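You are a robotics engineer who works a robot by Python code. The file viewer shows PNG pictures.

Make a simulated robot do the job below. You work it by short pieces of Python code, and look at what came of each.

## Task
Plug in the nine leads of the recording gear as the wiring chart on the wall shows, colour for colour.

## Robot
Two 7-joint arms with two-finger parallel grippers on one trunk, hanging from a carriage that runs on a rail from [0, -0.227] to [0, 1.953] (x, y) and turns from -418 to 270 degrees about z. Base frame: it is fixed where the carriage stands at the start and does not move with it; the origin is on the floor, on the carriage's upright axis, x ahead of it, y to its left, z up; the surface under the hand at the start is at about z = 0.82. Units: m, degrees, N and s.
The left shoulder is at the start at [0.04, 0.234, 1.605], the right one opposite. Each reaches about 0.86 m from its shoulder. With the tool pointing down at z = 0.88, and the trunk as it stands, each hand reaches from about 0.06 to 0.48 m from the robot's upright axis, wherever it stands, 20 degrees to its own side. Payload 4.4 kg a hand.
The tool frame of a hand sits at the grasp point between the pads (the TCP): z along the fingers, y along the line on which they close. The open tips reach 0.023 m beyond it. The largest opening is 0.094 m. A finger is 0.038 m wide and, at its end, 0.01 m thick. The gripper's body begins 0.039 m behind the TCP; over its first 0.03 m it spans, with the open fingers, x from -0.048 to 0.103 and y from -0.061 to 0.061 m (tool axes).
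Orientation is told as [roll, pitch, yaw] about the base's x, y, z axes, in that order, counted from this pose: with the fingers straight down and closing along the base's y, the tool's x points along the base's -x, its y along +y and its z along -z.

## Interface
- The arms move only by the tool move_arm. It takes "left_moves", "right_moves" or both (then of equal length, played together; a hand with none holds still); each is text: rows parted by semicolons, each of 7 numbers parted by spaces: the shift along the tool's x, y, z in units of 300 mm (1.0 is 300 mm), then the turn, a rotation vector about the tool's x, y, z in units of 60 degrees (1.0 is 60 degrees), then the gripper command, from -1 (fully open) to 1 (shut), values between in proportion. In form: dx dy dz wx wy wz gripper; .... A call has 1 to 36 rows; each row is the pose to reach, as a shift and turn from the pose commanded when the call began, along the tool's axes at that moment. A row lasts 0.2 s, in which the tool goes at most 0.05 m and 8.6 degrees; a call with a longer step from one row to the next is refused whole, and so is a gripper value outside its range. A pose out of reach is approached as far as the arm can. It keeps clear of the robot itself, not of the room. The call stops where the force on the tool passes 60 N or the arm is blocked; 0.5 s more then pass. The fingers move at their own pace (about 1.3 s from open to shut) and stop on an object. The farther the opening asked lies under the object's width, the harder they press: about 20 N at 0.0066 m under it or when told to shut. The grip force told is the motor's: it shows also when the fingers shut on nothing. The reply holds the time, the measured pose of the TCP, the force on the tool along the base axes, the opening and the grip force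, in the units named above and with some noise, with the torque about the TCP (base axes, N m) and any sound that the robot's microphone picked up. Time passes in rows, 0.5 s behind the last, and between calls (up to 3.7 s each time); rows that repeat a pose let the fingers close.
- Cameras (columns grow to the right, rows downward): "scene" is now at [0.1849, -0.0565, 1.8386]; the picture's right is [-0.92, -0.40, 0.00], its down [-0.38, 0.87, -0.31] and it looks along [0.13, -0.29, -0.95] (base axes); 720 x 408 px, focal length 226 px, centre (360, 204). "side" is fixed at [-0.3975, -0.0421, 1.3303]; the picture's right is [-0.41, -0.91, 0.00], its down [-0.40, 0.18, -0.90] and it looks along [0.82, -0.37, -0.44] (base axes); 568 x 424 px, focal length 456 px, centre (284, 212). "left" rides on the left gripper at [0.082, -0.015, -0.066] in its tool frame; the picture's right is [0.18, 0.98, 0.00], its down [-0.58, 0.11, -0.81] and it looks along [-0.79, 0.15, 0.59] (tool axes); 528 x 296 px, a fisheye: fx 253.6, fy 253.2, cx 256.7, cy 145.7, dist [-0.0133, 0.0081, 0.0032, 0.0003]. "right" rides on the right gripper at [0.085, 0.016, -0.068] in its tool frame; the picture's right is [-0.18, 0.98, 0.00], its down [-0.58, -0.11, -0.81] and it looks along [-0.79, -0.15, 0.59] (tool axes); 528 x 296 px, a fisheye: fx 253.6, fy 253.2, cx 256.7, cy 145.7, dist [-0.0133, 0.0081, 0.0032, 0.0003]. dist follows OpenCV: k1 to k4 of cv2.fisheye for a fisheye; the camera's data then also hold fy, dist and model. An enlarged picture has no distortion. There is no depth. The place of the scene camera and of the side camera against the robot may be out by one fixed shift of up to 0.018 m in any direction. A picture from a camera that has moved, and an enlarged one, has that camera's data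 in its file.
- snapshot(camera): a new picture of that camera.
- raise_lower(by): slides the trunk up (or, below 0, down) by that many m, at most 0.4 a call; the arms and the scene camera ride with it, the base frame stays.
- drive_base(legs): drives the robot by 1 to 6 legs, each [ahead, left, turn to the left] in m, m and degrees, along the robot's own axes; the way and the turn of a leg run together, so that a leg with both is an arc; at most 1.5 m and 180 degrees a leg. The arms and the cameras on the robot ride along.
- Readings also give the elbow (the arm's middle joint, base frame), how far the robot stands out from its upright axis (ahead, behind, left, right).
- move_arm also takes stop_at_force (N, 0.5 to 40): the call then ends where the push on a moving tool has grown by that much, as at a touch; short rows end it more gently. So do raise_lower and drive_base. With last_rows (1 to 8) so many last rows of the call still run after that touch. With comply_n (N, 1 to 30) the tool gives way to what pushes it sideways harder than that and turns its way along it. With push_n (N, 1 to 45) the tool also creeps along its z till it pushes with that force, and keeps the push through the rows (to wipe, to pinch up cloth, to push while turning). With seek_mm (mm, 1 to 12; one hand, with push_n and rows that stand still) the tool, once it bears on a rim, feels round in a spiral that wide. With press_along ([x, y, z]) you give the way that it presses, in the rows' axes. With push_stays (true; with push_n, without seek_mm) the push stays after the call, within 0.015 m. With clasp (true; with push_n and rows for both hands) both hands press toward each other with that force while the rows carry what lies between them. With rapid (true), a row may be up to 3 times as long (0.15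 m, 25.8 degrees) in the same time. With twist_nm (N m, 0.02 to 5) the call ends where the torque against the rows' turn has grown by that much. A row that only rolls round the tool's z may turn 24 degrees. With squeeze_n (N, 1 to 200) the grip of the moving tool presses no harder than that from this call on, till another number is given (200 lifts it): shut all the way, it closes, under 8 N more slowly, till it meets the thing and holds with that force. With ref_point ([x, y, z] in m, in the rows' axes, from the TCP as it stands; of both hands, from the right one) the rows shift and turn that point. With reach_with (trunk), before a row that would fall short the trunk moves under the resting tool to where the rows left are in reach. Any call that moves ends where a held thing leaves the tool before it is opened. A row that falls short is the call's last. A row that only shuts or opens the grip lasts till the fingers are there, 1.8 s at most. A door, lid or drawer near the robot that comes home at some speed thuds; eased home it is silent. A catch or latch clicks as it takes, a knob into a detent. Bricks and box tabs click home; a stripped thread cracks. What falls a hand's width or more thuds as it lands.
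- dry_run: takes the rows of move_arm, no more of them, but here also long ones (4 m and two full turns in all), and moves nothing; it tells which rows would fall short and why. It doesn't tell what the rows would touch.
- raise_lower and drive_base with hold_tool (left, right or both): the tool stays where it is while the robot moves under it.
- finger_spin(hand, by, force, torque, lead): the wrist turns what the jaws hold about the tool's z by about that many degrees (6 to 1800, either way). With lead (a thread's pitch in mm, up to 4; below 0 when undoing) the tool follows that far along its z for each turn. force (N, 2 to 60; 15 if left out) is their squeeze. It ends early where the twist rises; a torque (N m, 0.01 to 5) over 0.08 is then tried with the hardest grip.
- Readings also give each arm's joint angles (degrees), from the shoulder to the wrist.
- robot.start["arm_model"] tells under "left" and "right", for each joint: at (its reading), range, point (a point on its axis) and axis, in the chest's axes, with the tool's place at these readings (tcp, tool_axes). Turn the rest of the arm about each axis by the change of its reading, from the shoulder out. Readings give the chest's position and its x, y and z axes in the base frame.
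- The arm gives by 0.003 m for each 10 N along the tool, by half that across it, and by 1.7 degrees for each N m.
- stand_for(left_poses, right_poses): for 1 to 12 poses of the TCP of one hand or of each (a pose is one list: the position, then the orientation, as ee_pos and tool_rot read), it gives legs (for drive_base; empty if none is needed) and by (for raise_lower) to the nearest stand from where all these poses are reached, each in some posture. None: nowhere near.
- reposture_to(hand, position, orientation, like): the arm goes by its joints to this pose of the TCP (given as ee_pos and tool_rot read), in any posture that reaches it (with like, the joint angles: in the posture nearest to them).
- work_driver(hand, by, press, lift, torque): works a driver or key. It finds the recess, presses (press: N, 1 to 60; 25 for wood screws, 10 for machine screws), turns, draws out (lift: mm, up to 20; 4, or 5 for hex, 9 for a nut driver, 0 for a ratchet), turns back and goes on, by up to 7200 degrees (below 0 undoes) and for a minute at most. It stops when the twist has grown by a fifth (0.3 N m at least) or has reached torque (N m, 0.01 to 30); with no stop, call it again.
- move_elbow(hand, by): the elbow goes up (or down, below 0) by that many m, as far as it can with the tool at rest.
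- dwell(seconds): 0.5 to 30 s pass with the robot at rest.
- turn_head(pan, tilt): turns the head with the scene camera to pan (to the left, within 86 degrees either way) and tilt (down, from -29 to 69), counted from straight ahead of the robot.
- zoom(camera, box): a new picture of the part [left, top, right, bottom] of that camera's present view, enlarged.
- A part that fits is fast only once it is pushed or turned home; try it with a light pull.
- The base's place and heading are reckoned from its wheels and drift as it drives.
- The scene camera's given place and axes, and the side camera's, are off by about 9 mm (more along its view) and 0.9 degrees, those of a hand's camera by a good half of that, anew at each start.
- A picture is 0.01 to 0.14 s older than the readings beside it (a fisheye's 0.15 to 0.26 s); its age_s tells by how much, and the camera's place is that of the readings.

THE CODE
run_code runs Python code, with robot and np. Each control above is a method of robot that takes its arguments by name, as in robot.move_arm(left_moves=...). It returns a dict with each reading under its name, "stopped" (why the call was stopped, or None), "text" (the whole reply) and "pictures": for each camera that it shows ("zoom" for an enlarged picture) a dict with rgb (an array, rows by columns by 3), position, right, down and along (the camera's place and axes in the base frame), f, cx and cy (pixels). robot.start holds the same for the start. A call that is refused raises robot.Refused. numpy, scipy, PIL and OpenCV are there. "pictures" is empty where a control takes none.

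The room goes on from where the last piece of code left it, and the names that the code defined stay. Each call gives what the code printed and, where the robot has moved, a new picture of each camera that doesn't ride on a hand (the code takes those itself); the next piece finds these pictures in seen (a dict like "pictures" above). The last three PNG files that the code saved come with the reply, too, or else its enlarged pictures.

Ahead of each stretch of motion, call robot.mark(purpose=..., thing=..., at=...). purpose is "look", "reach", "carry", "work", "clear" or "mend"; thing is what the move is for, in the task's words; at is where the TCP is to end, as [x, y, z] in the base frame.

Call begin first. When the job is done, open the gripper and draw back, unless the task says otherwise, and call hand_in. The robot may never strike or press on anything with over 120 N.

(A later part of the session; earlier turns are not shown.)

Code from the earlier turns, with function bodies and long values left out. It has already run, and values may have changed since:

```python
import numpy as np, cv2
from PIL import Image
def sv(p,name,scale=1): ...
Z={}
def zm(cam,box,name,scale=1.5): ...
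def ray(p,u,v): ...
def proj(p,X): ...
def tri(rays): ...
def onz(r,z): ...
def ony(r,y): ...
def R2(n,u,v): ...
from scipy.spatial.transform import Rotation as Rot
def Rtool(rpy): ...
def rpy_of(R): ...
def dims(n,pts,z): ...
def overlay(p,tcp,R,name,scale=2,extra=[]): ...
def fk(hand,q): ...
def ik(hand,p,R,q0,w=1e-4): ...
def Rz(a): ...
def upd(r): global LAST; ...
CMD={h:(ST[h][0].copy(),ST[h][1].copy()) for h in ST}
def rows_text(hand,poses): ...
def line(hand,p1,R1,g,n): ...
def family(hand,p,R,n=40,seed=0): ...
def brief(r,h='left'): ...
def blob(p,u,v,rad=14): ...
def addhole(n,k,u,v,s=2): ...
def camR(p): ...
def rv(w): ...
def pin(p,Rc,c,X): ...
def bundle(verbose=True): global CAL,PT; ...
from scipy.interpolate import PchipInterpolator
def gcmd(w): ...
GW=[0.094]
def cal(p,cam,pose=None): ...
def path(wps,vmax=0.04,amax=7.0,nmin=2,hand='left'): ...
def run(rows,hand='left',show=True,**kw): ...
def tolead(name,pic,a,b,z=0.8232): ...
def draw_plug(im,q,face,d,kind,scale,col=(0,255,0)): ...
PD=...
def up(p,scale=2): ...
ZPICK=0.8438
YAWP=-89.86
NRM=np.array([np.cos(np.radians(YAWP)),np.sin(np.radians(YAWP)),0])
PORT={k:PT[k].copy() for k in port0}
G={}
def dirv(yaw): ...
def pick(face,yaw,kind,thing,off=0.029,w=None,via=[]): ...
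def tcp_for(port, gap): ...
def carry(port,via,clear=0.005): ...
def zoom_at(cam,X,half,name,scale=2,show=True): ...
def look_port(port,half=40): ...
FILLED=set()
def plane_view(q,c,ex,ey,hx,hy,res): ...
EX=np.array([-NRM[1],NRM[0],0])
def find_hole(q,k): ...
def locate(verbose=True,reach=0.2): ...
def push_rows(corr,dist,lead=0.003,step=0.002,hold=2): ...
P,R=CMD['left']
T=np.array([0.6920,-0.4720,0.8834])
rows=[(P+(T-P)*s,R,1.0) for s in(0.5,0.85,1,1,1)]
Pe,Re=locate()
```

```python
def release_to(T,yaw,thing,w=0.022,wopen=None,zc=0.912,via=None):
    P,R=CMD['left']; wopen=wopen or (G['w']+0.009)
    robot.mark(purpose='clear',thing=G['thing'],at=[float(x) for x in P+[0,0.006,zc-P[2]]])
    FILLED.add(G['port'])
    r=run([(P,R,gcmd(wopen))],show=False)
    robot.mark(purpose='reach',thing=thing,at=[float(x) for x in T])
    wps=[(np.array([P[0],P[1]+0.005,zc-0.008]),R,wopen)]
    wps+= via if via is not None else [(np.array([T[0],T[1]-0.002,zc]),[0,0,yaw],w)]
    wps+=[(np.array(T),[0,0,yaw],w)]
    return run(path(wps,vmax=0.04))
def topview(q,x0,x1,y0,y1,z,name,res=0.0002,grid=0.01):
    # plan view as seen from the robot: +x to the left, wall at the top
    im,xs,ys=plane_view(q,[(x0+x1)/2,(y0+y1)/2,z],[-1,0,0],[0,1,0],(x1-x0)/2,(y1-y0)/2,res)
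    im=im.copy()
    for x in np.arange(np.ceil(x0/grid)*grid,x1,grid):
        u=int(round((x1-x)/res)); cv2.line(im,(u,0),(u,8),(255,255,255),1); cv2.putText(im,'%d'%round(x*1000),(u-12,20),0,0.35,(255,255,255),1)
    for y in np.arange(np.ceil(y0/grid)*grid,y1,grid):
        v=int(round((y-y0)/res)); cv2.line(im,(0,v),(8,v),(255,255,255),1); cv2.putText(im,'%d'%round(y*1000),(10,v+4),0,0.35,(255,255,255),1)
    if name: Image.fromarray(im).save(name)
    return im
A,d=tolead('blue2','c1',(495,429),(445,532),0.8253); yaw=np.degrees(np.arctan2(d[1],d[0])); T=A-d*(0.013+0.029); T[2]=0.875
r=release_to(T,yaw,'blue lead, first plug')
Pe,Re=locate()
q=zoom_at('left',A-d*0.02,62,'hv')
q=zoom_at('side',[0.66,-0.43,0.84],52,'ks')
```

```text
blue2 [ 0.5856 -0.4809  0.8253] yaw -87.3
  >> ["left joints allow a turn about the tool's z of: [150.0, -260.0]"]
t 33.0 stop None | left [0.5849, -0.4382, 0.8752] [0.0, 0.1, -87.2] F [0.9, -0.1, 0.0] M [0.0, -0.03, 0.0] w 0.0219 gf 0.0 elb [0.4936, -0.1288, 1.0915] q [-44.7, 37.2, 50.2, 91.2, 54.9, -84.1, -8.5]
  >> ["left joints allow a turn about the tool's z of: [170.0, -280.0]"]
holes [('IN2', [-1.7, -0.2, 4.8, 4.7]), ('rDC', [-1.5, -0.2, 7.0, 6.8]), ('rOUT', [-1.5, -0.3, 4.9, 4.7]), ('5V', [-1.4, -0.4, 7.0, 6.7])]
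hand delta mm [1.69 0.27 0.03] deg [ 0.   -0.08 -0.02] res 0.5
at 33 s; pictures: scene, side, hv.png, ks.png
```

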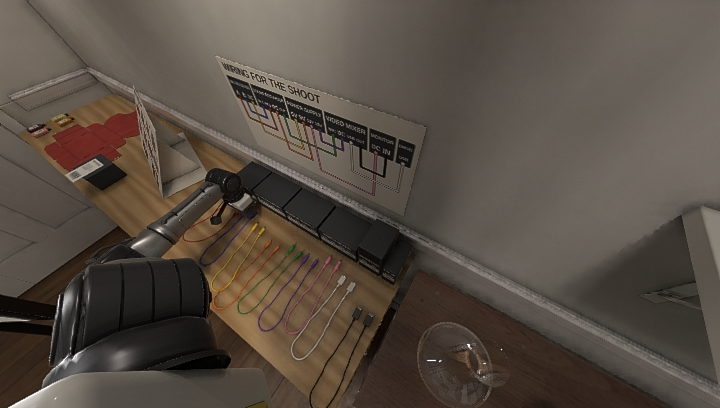

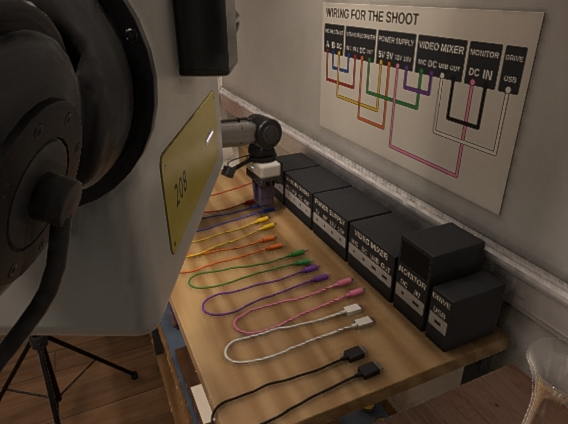

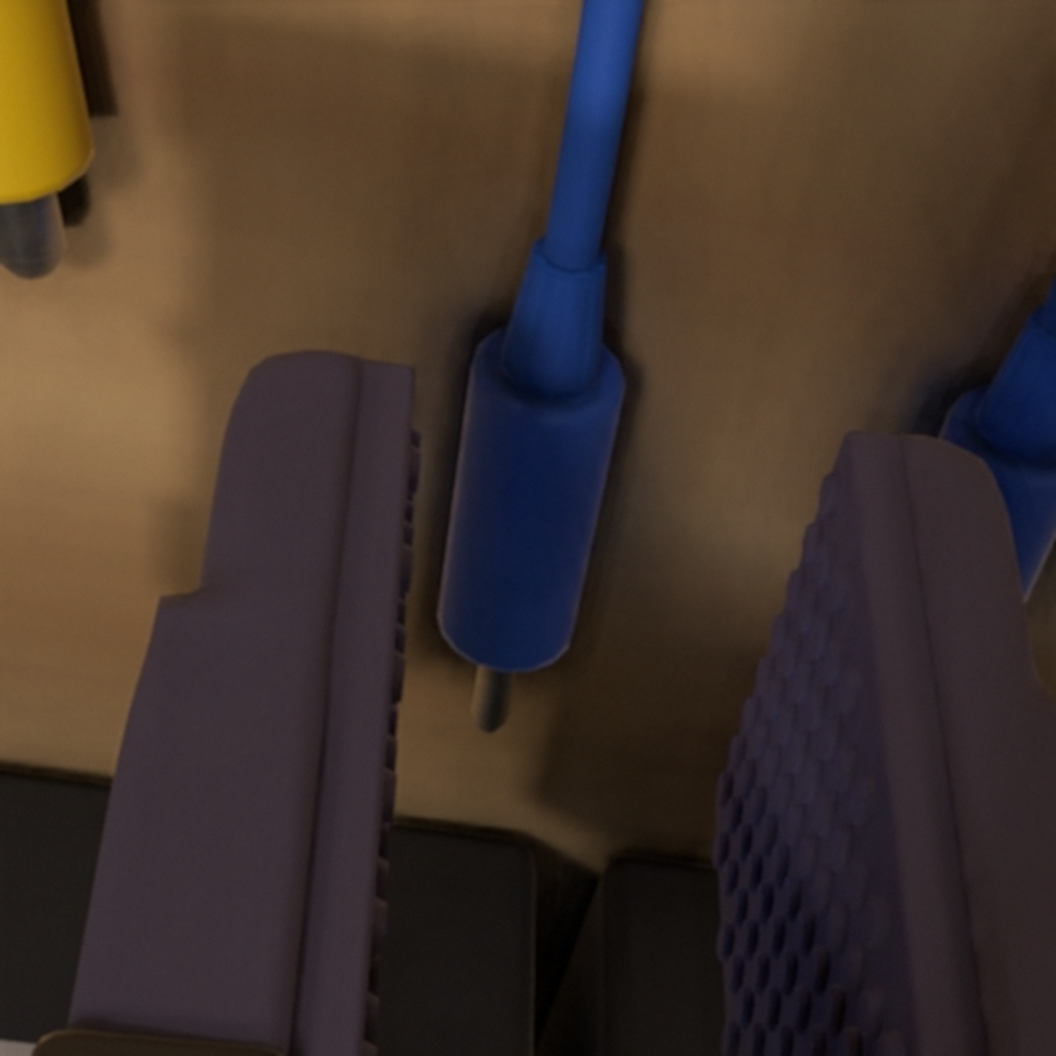

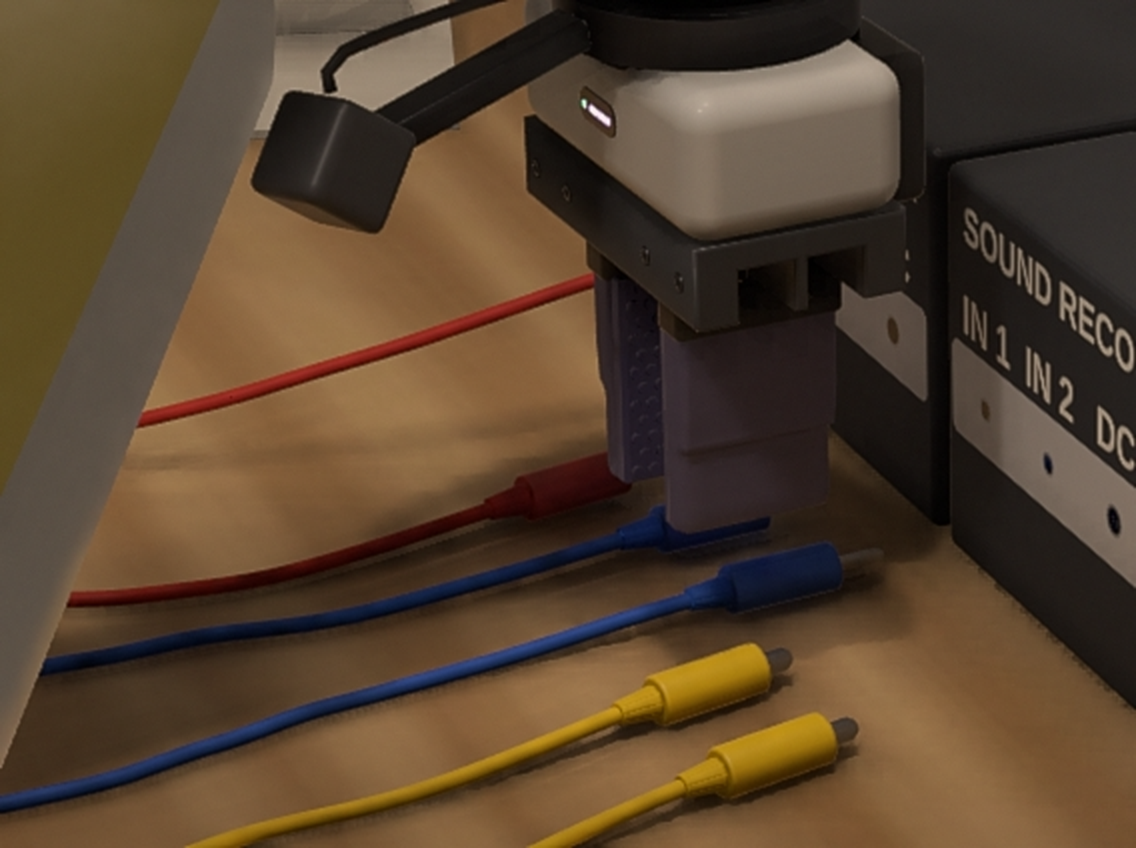

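```python
from scipy.optimize import minimize
from scipy.ndimage import map_coordinates
from scipy.spatial import ConvexHull
def feat(q,sig,lum=0.15):
    a=np.asarray(q['rgb']).astype(float)+6; l=np.log(a); m=l.mean(2,keepdims=True)
    F=np.concatenate([l-m,lum*m],2)
    return cv2.GaussianBlur(F,(0,0),sig)
def plug_hulls(face,d,kind,roll=0.0):
    L,rad,pl,pr=PD[kind]; d=d/np.linalg.norm(d); s=np.cross(d,[0,0,1.]); s/=np.linalg.norm(s); u=np.cross(s,d)
    s,u=s*np.cos(roll)+u*np.sin(roll),u*np.cos(roll)-s*np.sin(roll)
    a=np.linspace(0,2*np.pi,24,endpoint=False)
    circ=lambda c,r: c+r*(np.outer(np.cos(a),s)+np.outer(np.sin(a),u))
    if np.ndim(rad)==0:
        body=np.vstack([circ(face,rad-0.001),circ(face-d*0.001,rad),circ(face-d*(L-0.001),rad),circ(face-d*L,rad-0.001)])
    else:
        rect=lambda c,r: c+(np.array([[1,1],[1,-1],[-1,-1],[-1,1]])*np.array(r))@np.array([s,u])
        r0=np.array(rad); e=0.0006
        body=np.vstack([rect(face,r0-e),rect(face-d*L,r0-e)]+[rect(face-d*t,r0-ee) for t in(e,L-e) for ee in([e,0],[0,e])])
    boot=np.vstack([circ(face-d*L,0.0040),circ(face-d*(L+0.0115),0.0026)])
    return body,boot
def contour(U,step):
    h=ConvexHull(U); V=U[h.vertices]; V2=np.roll(V,-1,0); Ls=np.linalg.norm(V2-V,axis=1); cs=np.r_[0,np.cumsum(Ls)]
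    t=np.linspace(0,cs[-1],step,endpoint=False); i=np.minimum(np.searchsorted(cs,t,side='right')-1,len(V)-1)
    T=(V2-V)[i]/np.maximum(Ls[i,None],1e-9); P=V[i]+T*(t-cs[i])[:,None]
    return P,np.c_[T[:,1],-T[:,0]],h.equations
def inside(P,eq,m=0): return (P@eq[:,:2].T+eq[:,2]).max(1)<m
def finger_eqs(q,pose,w,which=(-1,1)):
    P,R=pose; out=[]
    for sy in which:
        for (z0,z1,t) in[(0.003,0.023,0.010),(-0.045,0.003,0.0135)]:
            V=np.array([[x,sy*y,z] for x in(-.0188,.0188) for y in(w/2,w/2+t) for z in(z0,z1)])
            out.append(ConvexHull(proj(q,P+V@R.T)).equations)
    return out
def edge_score(q,F,occ,face,d,kind,eps,draw=None,roll=0.0,useboot=True):
    body,boot=plug_hulls(face,d,kind,roll)
    Pb,Nb,eb=contour(proj(q,body),120); Pt,Nt,et=contour(proj(q,boot),50)
    kb=~inside(Pb,et,1); kt=~inside(Pt,eb,1)
    if not useboot: kt[:]=False
    P=np.vstack([Pb[kb],Pt[kt]]); N=np.vstack([Nb[kb],Nt[kt]]); H,W=F.shape[:2]
    ok=(P[:,0]>2)&(P[:,0]<W-2)&(P[:,1]>2)&(P[:,1]<H-2)
    for e in occ: ok&=~inside(P,e,3)
    P,N=P[ok],N[ok]
    if draw is not None:
        for p in P: cv2.circle(draw,tuple(np.round(p*2*16).astype(int)),20,(0,255,255),-1,cv2.LINE_AA,4)
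    if len(P)<3: return 0.
    S=lambda X: np.stack([map_coordinates(F[...,c],[X[:,1]-0.5,X[:,0]-0.5],order=1,mode='nearest') for c in range(4)],1)
    D=S(P-N*eps)-S(P+N*eps); m=D.mean(0); m/=np.linalg.norm(m)+1e-9
    return float(np.mean(np.sqrt(np.maximum(D@m,0)+1e-3)))
def fit_lying(q,face,yaw,kind,pose,rng=0.006,lum=0.15,name='fit.png',z=None):
    face=np.array(face,float)
    if z is not None: face[2]=z
    occ=finger_eqs(q,pose,GW[0]); pxmm=q['f']/np.linalg.norm(face-q['position'])*0.001
    def sc(x,F,eps): return -edge_score(q,F,occ,face+[x[0]*1e-3,x[1]*1e-3,0],dirv(yaw+x[2]),kind,eps)
    F=feat(q,0.8*pxmm,lum); g=np.arange(-rng*1e3,rng*1e3+.1,1.5)
    cand=sorted([(sc((a,b,c),F,1.2*pxmm),a,b,c) for a in g for b in g[::2] for c in(-8,-4,0,4,8)])[:3]
    x=min([minimize(sc,c[1:],args=(F,1.2*pxmm),method='Nelder-Mead',options=dict(initial_simplex=np.array(c[1:])+np.vstack([np.zeros(3),np.diag([1,1.5,2])]),xatol=.05,fatol=1e-4)) for c in cand],key=lambda s:s.fun).x
    F=feat(q,0.25*pxmm,lum)
    s=minimize(sc,x,args=(F,0.35*pxmm),method='Nelder-Mead',options=dict(initial_simplex=x+np.vstack([np.zeros(3),np.diag([.4,.6,1])]),xatol=.02,fatol=1e-5)); x=s.x
    f=face+[x[0]*1e-3,x[1]*1e-3,0]; im=up(q); edge_score(q,F,occ,f,dirv(yaw+x[2]),kind,1,draw=im)
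    if name: Image.fromarray(im).resize((700,int(700*im.shape[0]/im.shape[1]))).save(name)
    print('lying fit: face',f,'yaw',round(yaw+x[2],1),'shift',np.round(x,1),'score',round(-s.fun,3))
    return f,yaw+x[2]
ZAX=0.8257
q=cal(Z['hv'],'left',(Pe,Re))
f,yw=fit_lying(q,A-d*0.013,yaw,'jack',(Pe,Re),z=ZAX)
```

```text
lying fit: face [ 0.5849 -0.4685  0.8257] yaw -86.1 shift [-0.1 -0.5  1.2] score 0.62
at 33 s; pictures: fit.png
```

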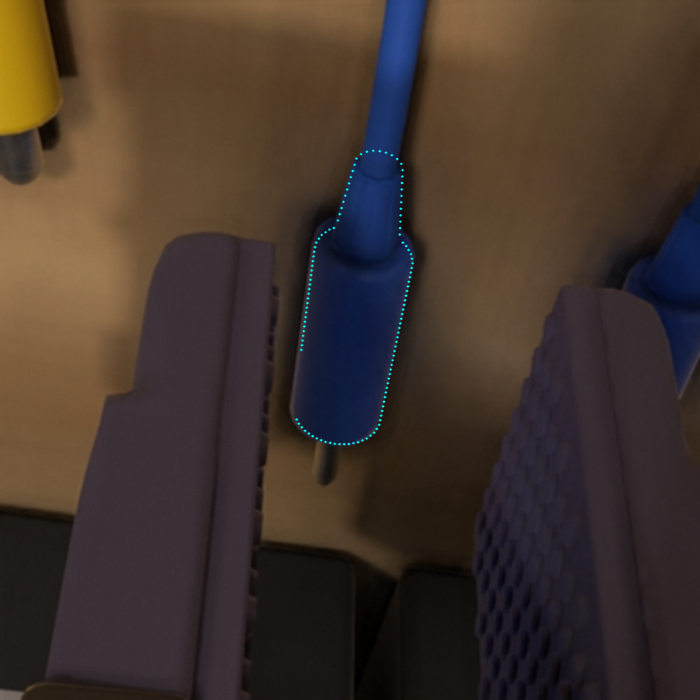

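```python
PD['jack']=(0.0285,0.0061,0.013,0.0017); PD['dc']=(0.0285,0.0061,0.0085,0.0027)
def plug_in_tool(pose,off,dz,pitch,lat=0.0):
    P,R=pose; d=R@np.array([-np.cos(pitch),0,-np.sin(pitch)])   # pitch>0: tip up
    return P+R@np.array([-off,lat,dz]),d
def fit_held(pose,port,lum=0.15,name='held.png'):
    kind=G['kind']; f0,d0=plug_in_tool(pose,G['off'],G['dz'],G.get('pitch',0))
    qs=zoom_at('side',f0+[0,0.012,0],30,'ks',show=False)
    qh=zoom_at('left',f0+[0,0.018,0],52,'kh',show=False); qh=cal(Z['kh'],'left',pose)
    w=G['w']+0.0005
    views=[(qs,finger_eqs(qs,pose,w,(-1,))),(qh,finger_eqs(qh,pose,w,(-1,)))]
    pm=[q['f']/np.linalg.norm(f0-q['position'])*0.001 for q,_ in views]
    x=np.array([G['off']*1e3,G['dz']*1e3,np.degrees(G.get('pitch',0))])
    for sig,eps,st in[(0.7,1.0,[1.2,1,2]),(0.25,0.35,[.4,.3,1])]:
        Fs=[feat(q,sig*m,lum) for (q,_),m in zip(views,pm)]
        def sc(x,draws=(None,None)):
            f,d=plug_in_tool(pose,x[0]*1e-3,x[1]*1e-3,np.radians(x[2]))
            return -sum(edge_score(q,F,occ,f,d,kind,eps*m,draw=dr) for (q,occ),F,m,dr in zip(views,Fs,pm,draws))
        x=minimize(sc,x,method='Nelder-Mead',options=dict(initial_simplex=x+np.vstack([np.zeros(3),np.diag(st)]),xatol=.02,fatol=1e-5)).x
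    ims=[up(qs),up(qh)]; s=sc(x,ims)
    f,d=plug_in_tool(pose,x[0]*1e-3,x[1]*1e-3,np.radians(x[2])); tip=f+d*PD[kind][2]
    for (q,_),im in zip(views,ims):
        cv2.drawMarker(im,tuple(np.round(proj(q,tip)*2).astype(int)),(0,255,0),cv2.MARKER_TILTED_CROSS,10,1)
        a,b=np.round(proj(q,np.array([PORT[port],PORT[port]-NRM*0.004]))*2).astype(int); cv2.line(im,tuple(a),tuple(b),(255,0,255),1,cv2.LINE_AA)
    Image.fromarray(np.hstack([ims[0],cv2.resize(ims[1],(848,848))])).resize((1488,636)).save(name)
    e=tip-PORT[port]; G.update(offm=x[0]*1e-3,dzm=x[1]*1e-3,pitchm=np.radians(x[2]),tip=tip,face=f,d=d)
    print('held: off %.1f dz %.1f pitch %.1f score %.2f | tip-port mm: x %.2f gap %.2f z %.2f'%(x[0],x[1],x[2],-s,e@EX*1e3,-e@NRM*1e3,e[2]*1e3))
    return e
r=pick(f-np.array([0.001,0,0]),yw,'jack','blue lead, first plug'); G['dz']=0.0178
if r['left_grip_width']>0.007:
    P=CMD['left'][0]; G['dx']=-0.0012
    r=carry('IN1',[P+[-0.005,-0.002,0.027]])
    pose=locate(); e=fit_held(pose,'IN1')
```

```text
t 34.7 stop None | left [0.5817, -0.4402, 0.8439] [0.1, 0.3, -86.2] F [1.0, 0.3, 0.0] M [-0.02, 0.0, 0.01] w 0.0105 gf 19.9 elb [0.4882, -0.1369, 1.0769] q [-41.9, 36.6, 46.8, 87.2, 53.1, -80.9, -8.9]
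  >> ["left joints allow a turn about the tool's z of: [170.0, -280.0]"]
t 35.9 stop None | left [0.57, -0.4558, 0.8832] [0.3, 0.2, -89.7] F [0.4, 0.4, 0.3] M [0.01, 0.01, 0.02] w 0.0105 gf 19.5 elb [0.5002, -0.1399, 1.0929] q [-43.6, 38.9, 48.8, 92.4, 55.1, -85.2, -8.1]
  >> ["left joints allow a turn about the tool's z of: [170.0, -280.0]"]
holes [('IN2', [-2.0, -3.9, 4.7, 4.5]), ('rDC', [-1.1, -4.0, 6.8, 6.6]), ('rOUT', [-0.3, -4.0, 4.7, 4.6])]
hand delta mm [ 2.34  3.15 -1.84] deg [ 0.07 -0.06 -0.05] res 0.6
held: off 28.1 dz 17.7 pitch 3.0 score 0.88 | tip-port mm: x 1.13 gap 9.09 z -1.14
at 36 s; pictures: scene, side, held.png
```

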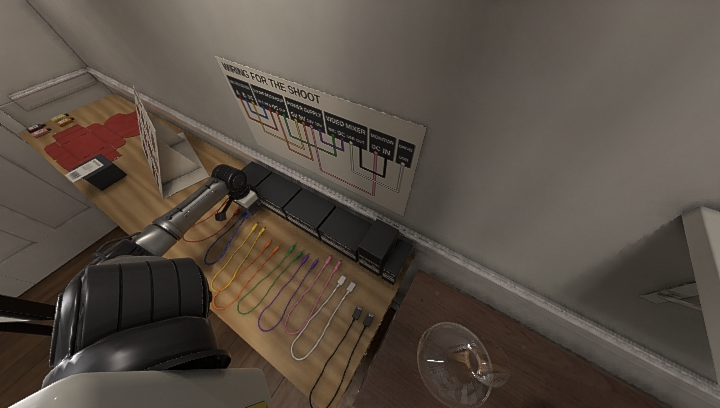

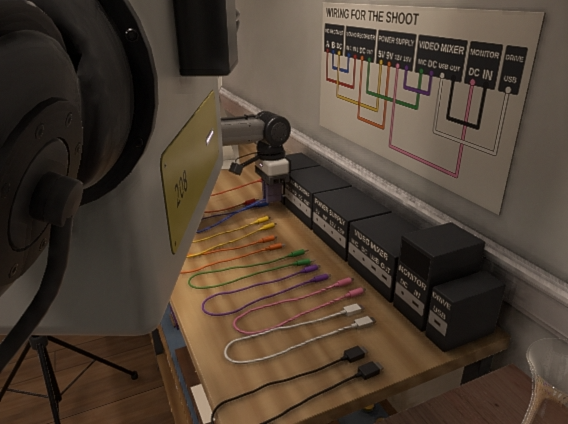

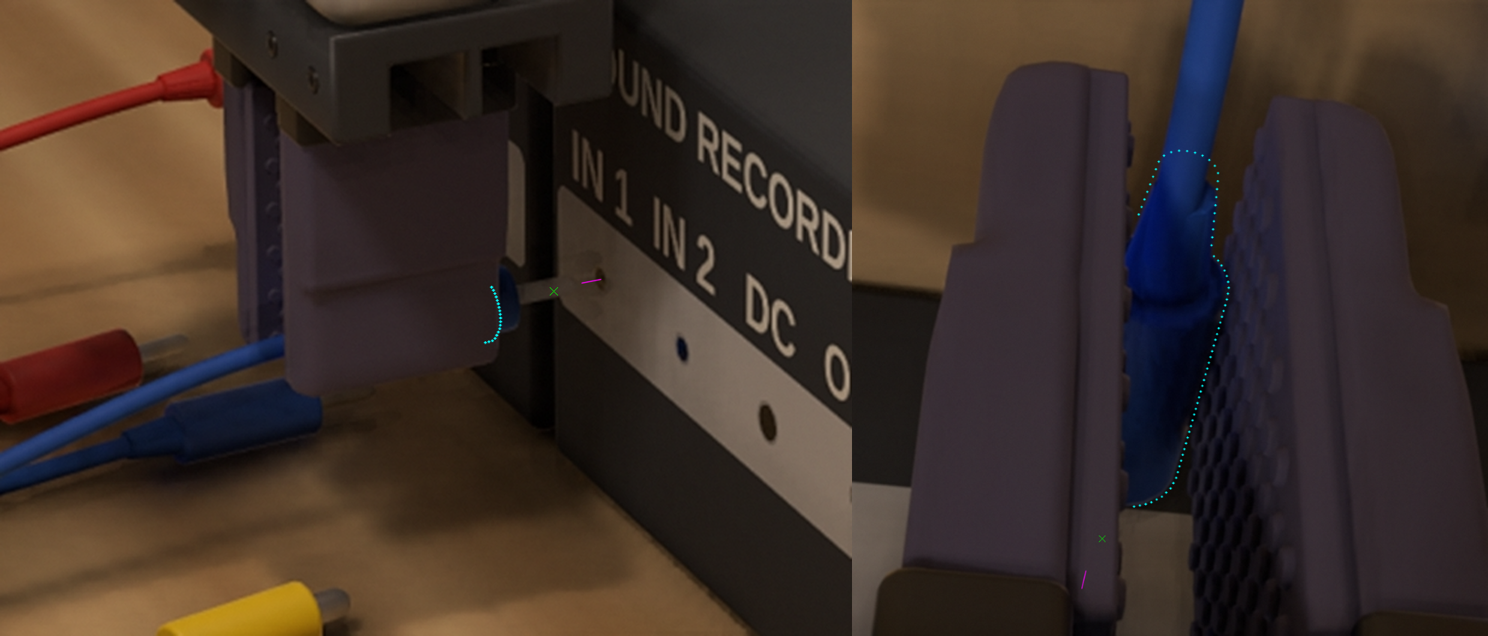

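```python
r=robot.dwell(seconds=0.5); brief(r)
pose=locate(); e=fit_held(pose,'IN1')
```

```text
t 36.4 stop None | left [0.57, -0.4554, 0.8831] [0.3, 0.2, -89.7] F [-0.5, 1.4, -0.3] M [-0.02, 0.0, -0.03] w 0.0105 gf 19.8 elb [0.4979, -0.138, 1.0903] q [-43.6, 38.9, 48.8, 92.4, 55.0, -85.2, -8.1]
holes [('B', [-1.8, 0.2, 4.9, 4.7]), ('IN2', [-1.7, -0.0, 4.8, 4.6]), ('rDC', [-1.8, -0.0, 7.0, 6.8]), ('rOUT', [-1.9, -0.1, 4.9, 4.7]), ('5V', [-2.1, -0.2, 7.0, 6.7]), ('9V', [-2.5, -0.2, 7.1, 6.8])]
hand delta mm [ 1.53 -0.07  0.03] deg [-0.   -0.19  0.14] res 0.6
held: off 28.1 dz 18.3 pitch 0.4 score 1.27 | tip-port mm: x 0.49 gap 5.78 z -0.41
at 36 s; pictures: scene, side, held.png
```

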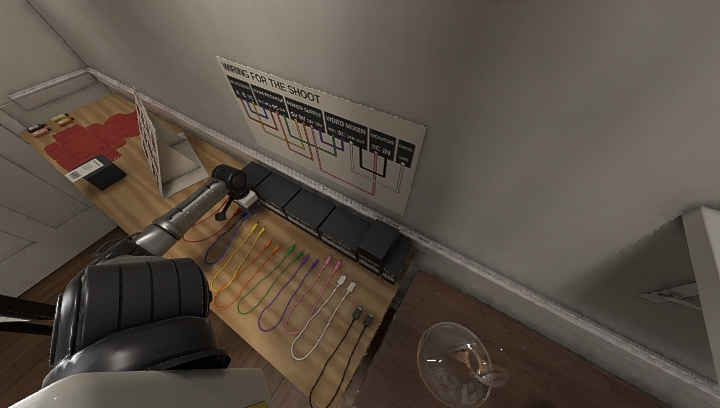

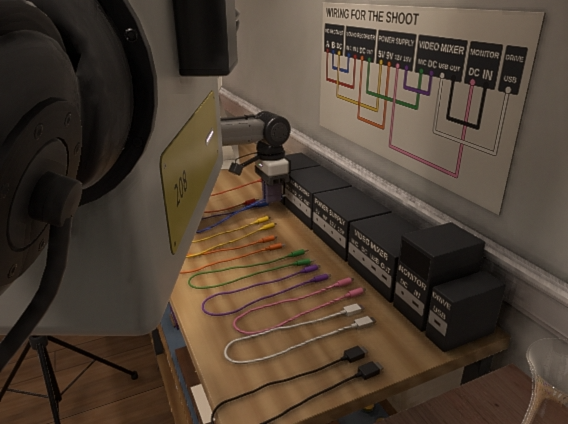

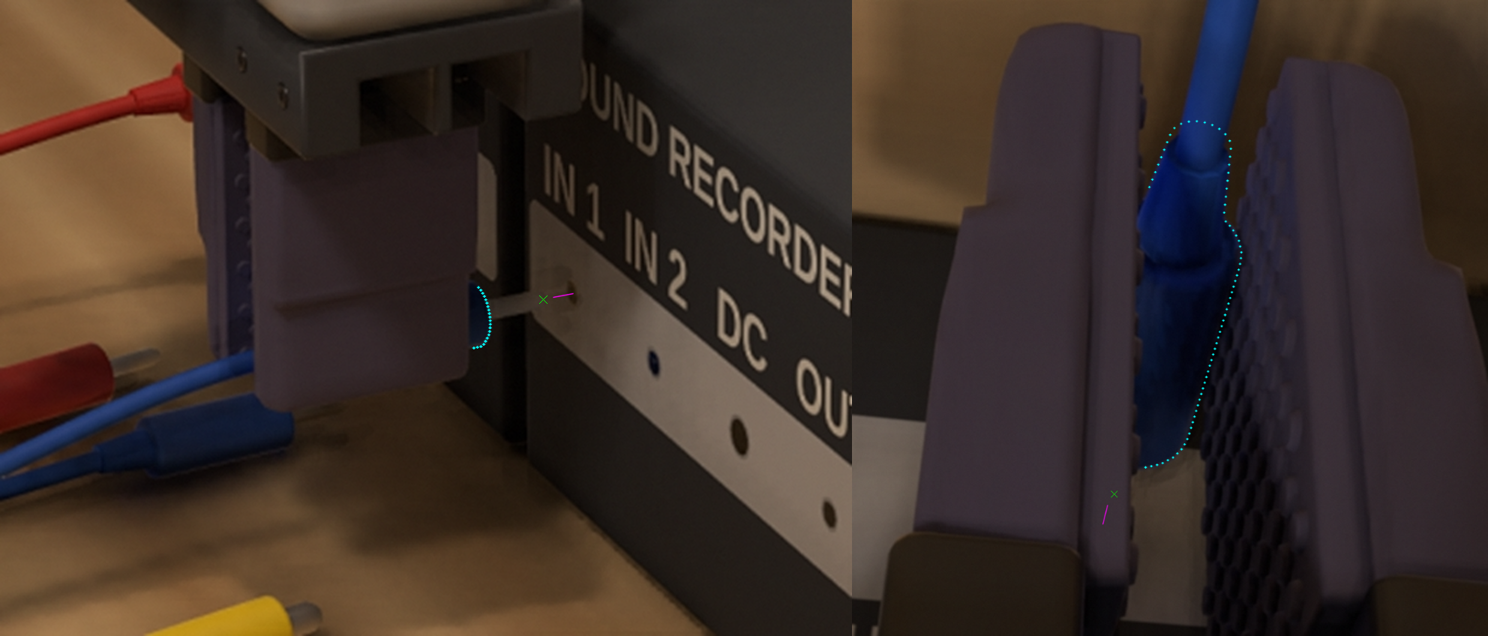

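```python
def heard(r): return [l for l in r['text'].split('\n') if l.startswith('heard')]
def run(rows,hand='left',show=True,**kw):
    r=robot.move_arm(**{hand+'_moves':rows_text(hand,rows)},**kw); upd(r)
    CMD[hand]=(np.array(rows[-1][0]),rows[-1][1]); GW[0]=(1-rows[-1][2])*0.047
    if show: print('t',r['time_s'],'stop',r['stopped'],'pos',r['left_ee_pos'],'cmd',np.round(CMD[hand][0],4),r['left_tool_rot'],'F',r['left_wrist_force'],'M',r['left_moment'],'w',r['left_grip_width'],r['left_finger_force'],'elb',np.round(r['left_elbow'],2))
    extra=[l for l in r['text'].split('\n') if not any(l.startswith(k) for k in('time_s','left_','right_','trunk travel','robot x','stands out','chest ','head pan','left joints allow'))]
    if extra: print('  >>',extra)
    if r['stopped']: raise RuntimeError('stopped: '+str(r['stopped']))
    return r
def insert(e,over=0.007,zb=0.0003,pull=0.0014,limit=28):
    P,R=CMD['left']; port=G['port']; gap=-e@NRM; corr=-(e@EX)*EX+np.array([0,0,-e[2]+zb])
    seat=P+corr+NRM*(gap+PD[G['kind']][2]); G['seat']=seat
    rows=push_rows(corr,gap+PD[G['kind']][2]+over,lead=max(0.001,gap-0.002),step=0.0025)
    robot.mark(purpose='work',thing=G['thing']+': press home in '+port,at=[float(x) for x in seat])
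    r=run(rows,stop_at_force=limit)
    if heard(r): return pulltest(pull)
    print('NO SNAP'); return None
def pulltest(pull=0.0014):
    P,R=CMD['left']; T=G['seat']-NRM*pull
    robot.mark(purpose='work',thing=G['thing']+': light pull',at=[float(x) for x in T])
    return run([(P+(T-P)*s,R,1.0) for s in(0.5,0.85,1,1,1)])
def check_seat(name='held.png',lum=0.15):
    G['off']=G.get('offm',G['off']); G['dz']=G.get('dzm',G['dz'])
    pose=locate(); e=fit_held(pose,G['port'],lum,name); print('face gap mm %.1f'%(1e3*(-e@NRM+PD[G['kind']][2]))); return pose
r=insert(e)
pose=check_seat()
```

```text
t 39.2 stop None pos [0.571, -0.475, 0.8821] cmd [ 0.5703 -0.4809  0.8835] [0.1, 0.8, -89.8] F [-0.8, 12.3, 4.3] M [0.07, 0.05, -0.05] w 0.0106 19.7 elb [ 0.5  -0.16  1.09]
  >> ['heard: snap']
t 40.5 stop None pos [0.5708, -0.4748, 0.8819] cmd [ 0.5703 -0.4725  0.8835] [0.2, 0.3, -89.7] F [2.6, -6.4, -5.1] M [0.12, -0.03, 0.05] w 0.0106 19.6 elb [ 0.5  -0.16  1.09]
holes [('B', [-0.1, 1.4, 5.0, 4.8]), ('mDC', [-0.4, 1.3, 7.0, 6.7]), ('IN2', [-1.9, 1.1, 4.8, 4.7]), ('rDC', [-2.5, 1.1, 7.1, 6.9]), ('rOUT', [-3.3, 1.1, 5.1, 4.8]), ('5V', [-4.6, 0.9, 7.2, 6.9])]
hand delta mm [ 1.4  -2.13 -0.38] deg [-0.01 -0.23  0.18] res 0.6
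held: off 28.0 dz 18.1 pitch 2.3 score 1.12 | tip-port mm: x -0.09 gap -13.47 z 0.60
face gap mm -0.5
at 41 s; pictures: scene, side, held.png
```

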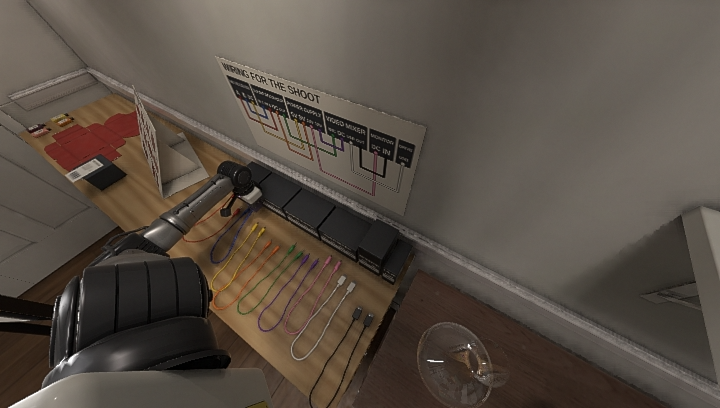

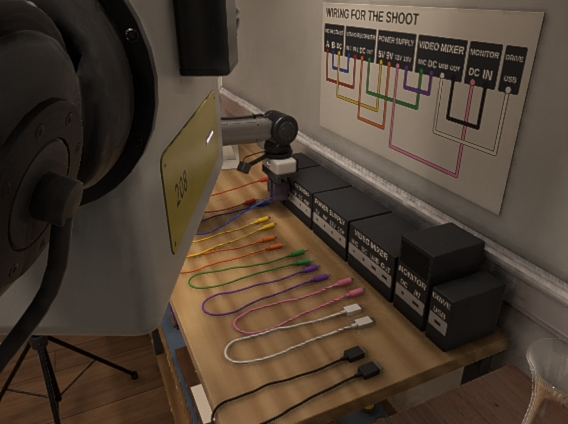

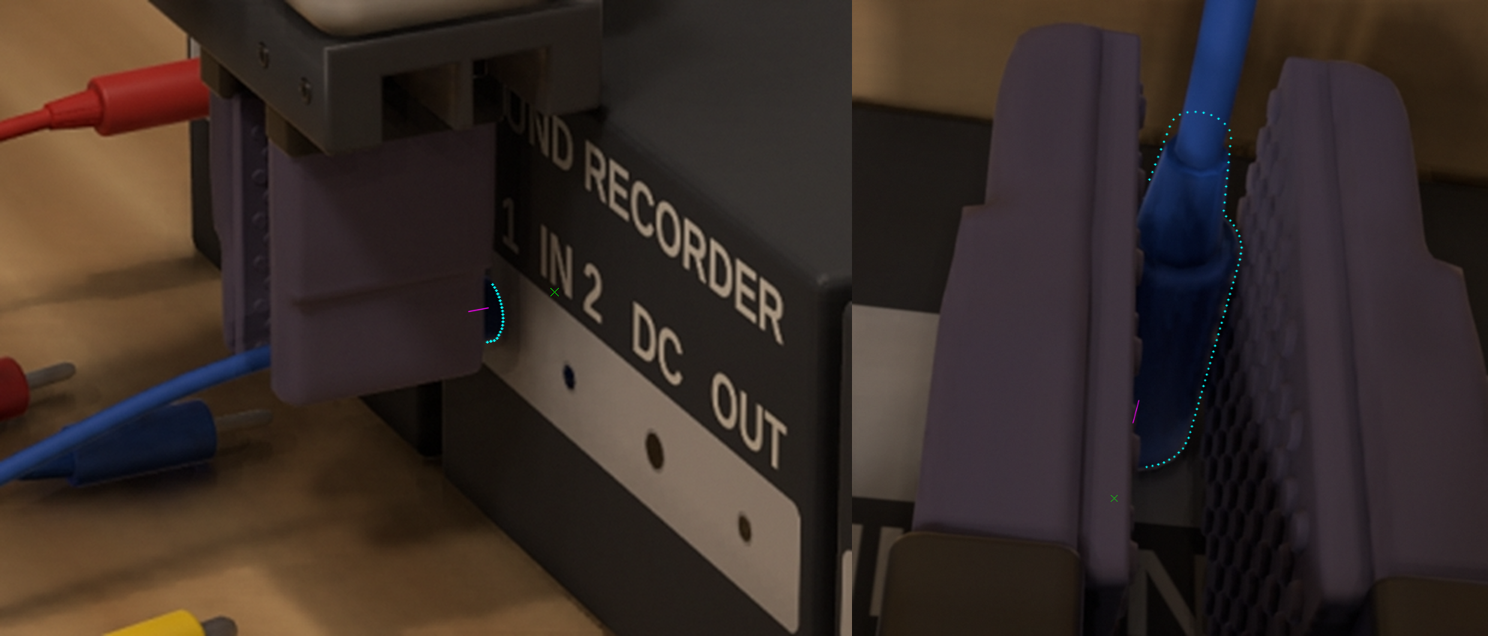

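```python
def path(wps,vmax=0.04,amax=7.0,nmin=2,hand='left',settle=1):
    p0,R0=CMD[hand]
    P=[np.r_[p0,0,0,0,GW[0]]]
    for p,rpy,w in wps:
        R=Rtool(rpy) if np.ndim(rpy)==1 else rpy
        P.append(np.r_[p,Rot.from_matrix(R0.T@R).as_rotvec(),w])
    P=np.array(P)
    seg=np.maximum(np.maximum(np.linalg.norm(np.diff(P[:,:3],axis=0),axis=1)/vmax,np.degrees(np.linalg.norm(np.diff(P[:,3:6],axis=0),axis=1))/amax),1e-3)
    seg=np.maximum(seg,np.minimum(1.5,np.sqrt(seg)*1.5))
    s=np.r_[0,np.cumsum(seg)]; sp=PchipInterpolator(s,P)
    n=max(nmin,int(np.ceil(s[-1]*1.4)))
    while True:
        t=np.arange(1,n+1)/n; u=(0.12*t+0.88*(3*t*t-2*t**3))*s[-1]; Q=sp(u); D=np.diff(np.vstack([P[0],Q]),axis=0)
        if np.linalg.norm(D[:,:3],axis=1).max()<0.0485 and np.degrees(np.linalg.norm(D[:,3:6],axis=1)).max()<8.3: break
        n+=1
    rows=[(q[:3],R0@rv(q[3:6]),gcmd(q[6])) for q in Q]
    return rows+[rows[-1]]*settle
DX=[0.0014]  # map minus command, x
def pick(face,yaw,kind,thing,off=0.029,w=None,via=[],vmax=0.02):
    T=np.array(face)-dirv(yaw)*off; T[2]=ZPICK; T[0]-=DX[0]; w=w or GW[0]
    robot.mark(purpose='reach',thing=thing,at=[float(x) for x in T])
    rows=path(via+[(T,[0,0,yaw],w)],vmax=vmax,nmin=3)
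    rows+= [(rows[-1][0],rows[-1][1],1.0)]
    r=run(rows)
    G.clear(); G.update(kind=kind,off=off-0.0007,dz=0.0181,thing=thing,w=r['left_grip_width'],dx=-DX[0])
    assert r['left_grip_width']>0.007
    return r
LEAD={}
for k,pic,a,b in [('red2','c1',(301,431),(251,536)),('blue1','c1',(412,402),(363,504)),('yel1','c1',(539,545),(509,648)),('yel2','c1',(620,578),(594,681)),('or1','c1',(726,682),(687,784)),('or2','c2',(219,476),(171,579)),
  ('gr1','c2',(354,437),(311,548)),('gr2','c2',(445,487),(381,591)),('pu1','c2',(496,513),(459,616)),('pu2','c2',(590,541),(547,645)),('pk1','c2',(692,498),(658,600)),('pk2','c2',(782,528),(749,635)),
  ('wh1','c3',(731,217),(688,323)),('wh2','c3',(822,257),(780,364)),('bk1','c3',(910,435),(875,548)),('bk2','c3',(1006,470),(972,586))]:
    A,d=tolead(k,pic,a,b,ZAX); kind={'red':'jack','blu':'jack','gr1':'jack','gr2':'jack','wh1':'usb','wh2':'usb','bk1':'hdmi','bk2':'hdmi'}.get(k[:3],'dc')
    LEAD[k]=(A-d*PD[kind][2],np.degrees(np.arctan2(d[1],d[0])),kind)
def hover_T(k,z=0.875,off=0.029):
    f,yaw,kind=LEAD[k]; T=f-dirv(yaw)*off; T[2]=z; T[0]-=DX[0]; return T,yaw
def measure(k,rng=0.006,lum=0.15,half=62):
    f,yaw,kind=LEAD[k]; pose=locate()
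    zoom_at('left',f-dirv(yaw)*0.012,half,'hv',show=False); q=cal(Z['hv'],'left',pose)
    f,yaw=fit_lying(q,f,yaw,kind,pose,rng=rng,lum=lum); LEAD[k]=(f,yaw,kind); return f,yaw,kind
T,yaw=hover_T('red2')
r=release_to(T,yaw,'red lead, second plug',w=0.021)
f,yaw,kind=measure('red2')
sv(robot.snapshot(camera='left')['pictures']['left'],'l.png',2)
```

```text
red2 [ 0.6605 -0.4475  0.8257] yaw -85.7
blue1 [ 0.6237 -0.4783  0.8257] yaw -86.4
yel1 [ 0.5443 -0.4394  0.8257] yaw -78.6
yel2 [ 0.5067 -0.4392  0.8257] yaw -77.3
or1 [ 0.4465 -0.4141  0.8257] yaw -84.5
or2 [ 0.4054 -0.4155  0.8257] yaw -89.1
gr1 [ 0.3618 -0.453   0.8257] yaw -86.2
gr2 [ 0.3191 -0.4474  0.8257] yaw -96.7
pu1 [ 0.2957 -0.4451  0.8257] yaw -85.9
pu2 [ 0.2563 -0.4488  0.8257] yaw -89.0
pk1 [ 0.2253 -0.4825  0.8257] yaw -85.8
pk2 [ 0.1873 -0.4846  0.8257] yaw -85.2
wh1 [ 0.1458 -0.4519  0.8257] yaw -90.4
wh2 [ 0.107  -0.4503  0.8257] yaw -90.4
bk1 [ 0.0516 -0.3953  0.8257] yaw -87.4
bk2 [ 0.0132 -0.3967  0.8257] yaw -87.2
t 43.9 stop None pos [0.6567, -0.4058, 0.8758] cmd [ 0.656  -0.4056  0.875 ] [-0.1, 0.2, -86.0] F [0.5, -1.4, -0.1] M [-0.02, -0.01, 0.03] w 0.0207 0.1 elb [ 0.5  -0.12  1.1 ]
holes [('IN2', [0.3, 3.6, 4.9, 4.7]), ('rDC', [0.6, 3.6, 6.9, 6.7]), ('rOUT', [0.8, 3.6, 4.9, 4.7])]
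hand delta mm [-0.    0.13  3.29] deg [-0.12  0.12 -0.13] res 0.6
lying fit: face [ 0.656  -0.4414  0.8257] yaw -80.1 shift [-3.5 -6.9  5.6] score 0.547
at 44 s; pictures: scene, side, fit.png, l.png
```

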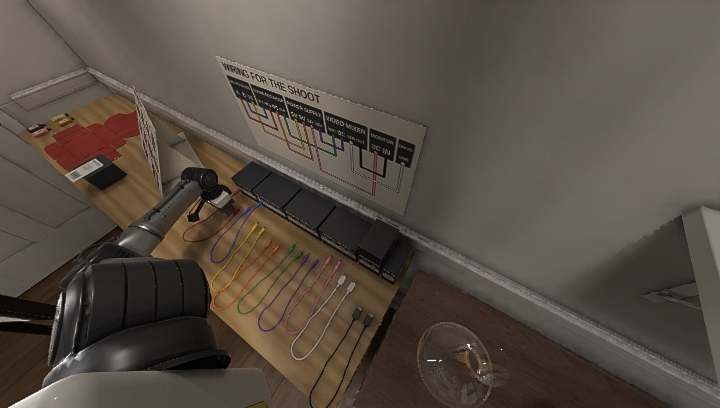

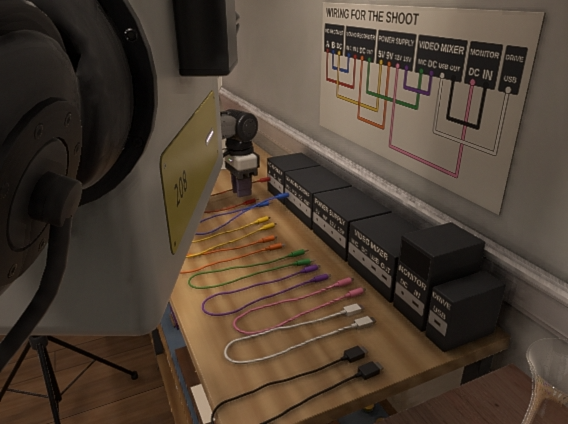

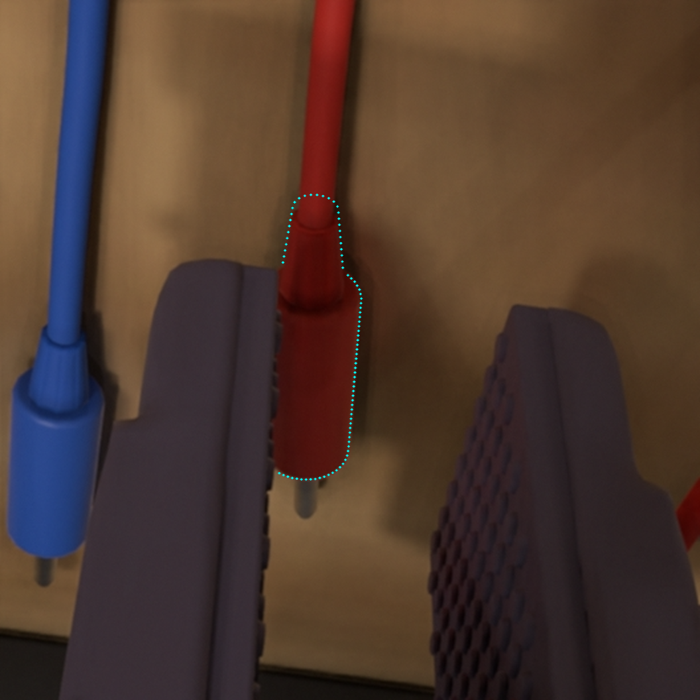

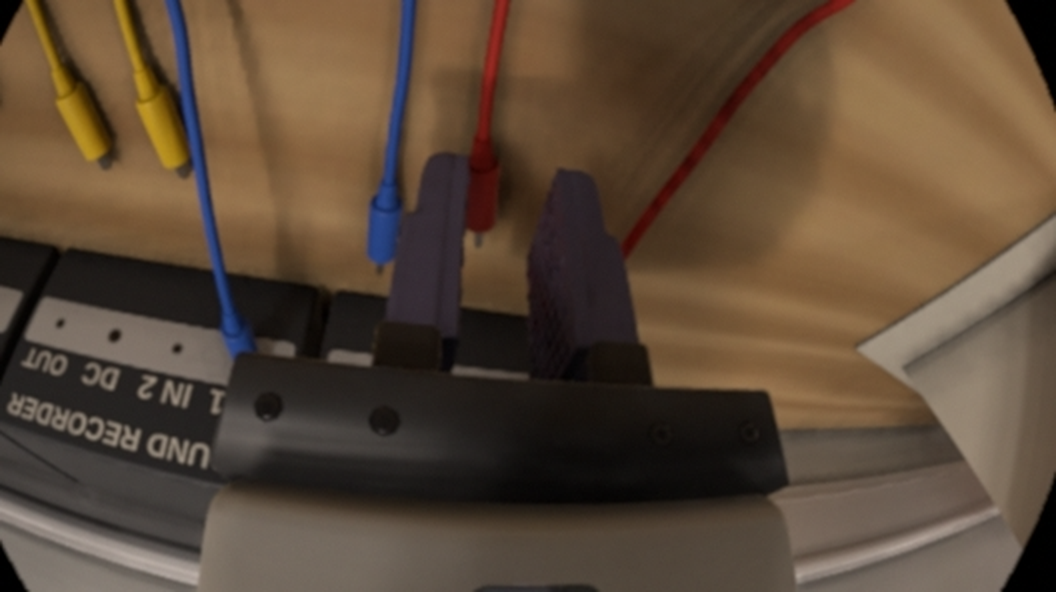

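```python
def side_check(k,name='ks.png',half=40):
    f,yaw,kind=LEAD[k]; q=zoom_at('side',f-dirv(yaw)*0.015+[0,0,0.015],half,'ks',show=False); im=up(q)
    edge_score(q,feat(q,1),[],f,dirv(yaw),kind,1,draw=im); Image.fromarray(im).save(name)
side_check('red2',half=30)
```

```text
at 44 s; pictures: ks.png
```

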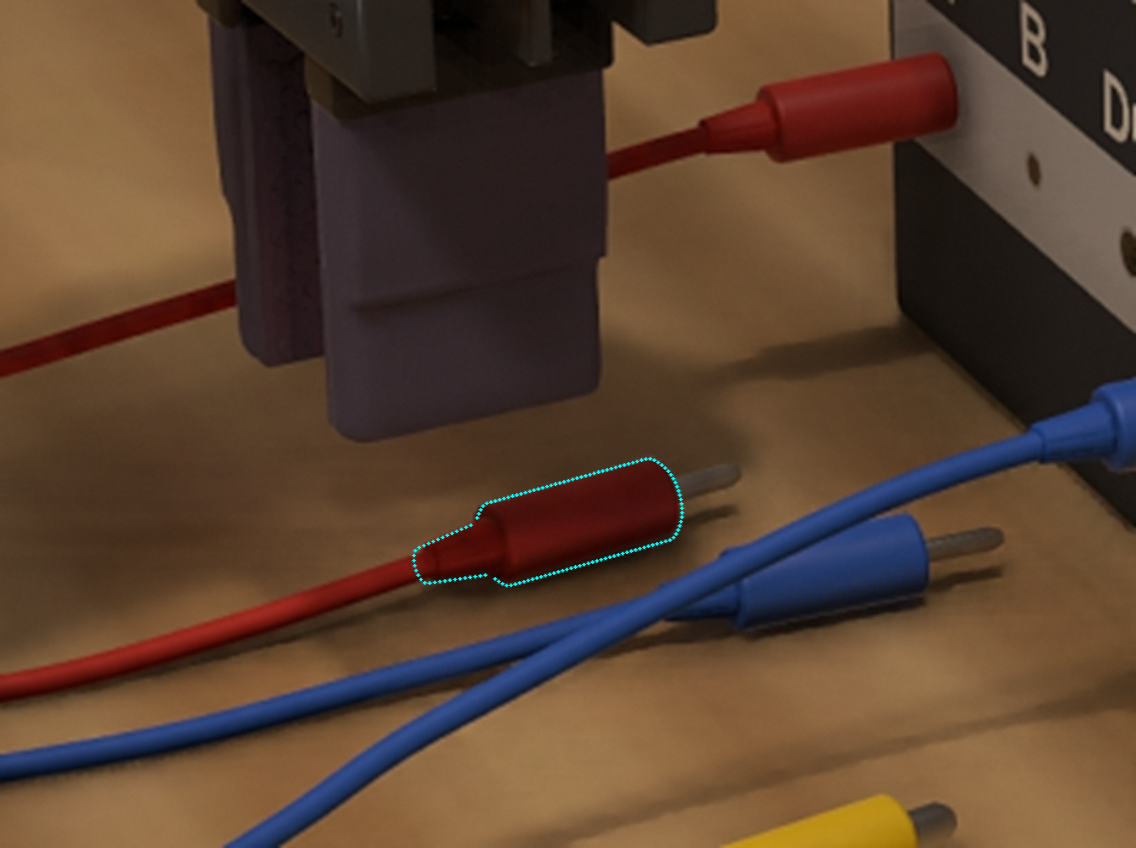

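```python
import inspect
def plug_hulls(face,d,kind,roll=0.0):
    L,rad,pl,pr=PD[kind]; d=d/np.linalg.norm(d); s=np.cross(d,[0,0,1.]); s/=np.linalg.norm(s); u=np.cross(s,d)
    s,u=s*np.cos(roll)+u*np.sin(roll),u*np.cos(roll)-s*np.sin(roll)
    a=np.linspace(0,2*np.pi,24,endpoint=False)
    circ=lambda c,r: c+r*(np.outer(np.cos(a),s)+np.outer(np.sin(a),u))
    if np.ndim(rad)==0:
        body=np.vstack([circ(face,rad-0.001),circ(face-d*0.001,rad),circ(face-d*(L-0.001),rad),circ(face-d*L,rad-0.001)])
    else:
        rect=lambda c,r: c+(np.array([[1,1],[1,-1],[-1,-1],[-1,1]])*np.array(r))@np.array([s,u])
        r0=np.array(rad); e=0.0006
        body=np.vstack([rect(face,r0-e),rect(face-d*L,r0-e)]+[rect(face-d*t,r0-ee) for t in(e,L-e) for ee in([e,0],[0,e])])
    boot=np.vstack([circ(face-d*L,0.0040),circ(face-d*(L+0.0103),0.0026)])
    return body,boot
def carry(port,via,clear=0.005,vmax=0.035):
    T=tcp_for(port,PD[G['kind']][2]+clear); G['port']=port
    robot.mark(purpose='carry',thing=G['thing'],at=[float(x) for x in T])
    P,R=CMD['left']; y0=rpy_of(R)[2]; n=len(via)
    rows=path([(np.array(v),[0,0,y0+(YAWP-y0)*(i+1)/(n+0.5)],0.0) for i,v in enumerate(via)]+[(T,[0,0,YAWP],0.0)],vmax=vmax,settle=3)
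    return run(rows)
r=pick(f,yaw,'jack','red lead, second plug',w=0.019)
r=carry('IN2',[[0.643,-0.420,0.897],[0.590,-0.437,0.910],[0.541,-0.447,0.902]])
pose=locate(); e=fit_held(pose,'IN2')
```

```text
t 45.7 stop None pos [0.6511, -0.4115, 0.8447] cmd [ 0.6496 -0.4128  0.8438] [-0.1, 0.2, -80.1] F [-0.2, 0.3, 0.2] M [0.0, 0.0, -0.01] w 0.0109 20.5 elb [ 0.49 -0.14  1.09]
t 48.2 stop None pos [0.5382, -0.4572, 0.8828] cmd [ 0.5365 -0.4559  0.8831] [0.2, 0.3, -89.9] F [-0.3, 0.3, -0.1] M [-0.01, 0.0, 0.0] w 0.0109 19.6 elb [ 0.49 -0.14  1.08]
holes [('B', [-0.4, 1.2, 5.0, 4.7]), ('mDC', [-0.6, 1.0, 7.1, 6.9]), ('rDC', [-1.6, 0.5, 6.9, 6.7]), ('rOUT', [-1.8, 0.4, 4.9, 4.7]), ('5V', [-1.9, 0.2, 7.0, 6.8]), ('9V', [-2.1, -0.0, 7.0, 6.8]), ('12V', [-2.2, -0.2, 7.0, 6.8])]
hand delta mm [ 1.45 -0.91  0.05] deg [-0.01 -0.19 -0.09] res 0.6
held: off 29.6 dz 18.9 pitch 0.8 score 1.30 | tip-port mm: x 0.05 gap 2.77 z -0.54
at 48 s; pictures: scene, side, held.png
```

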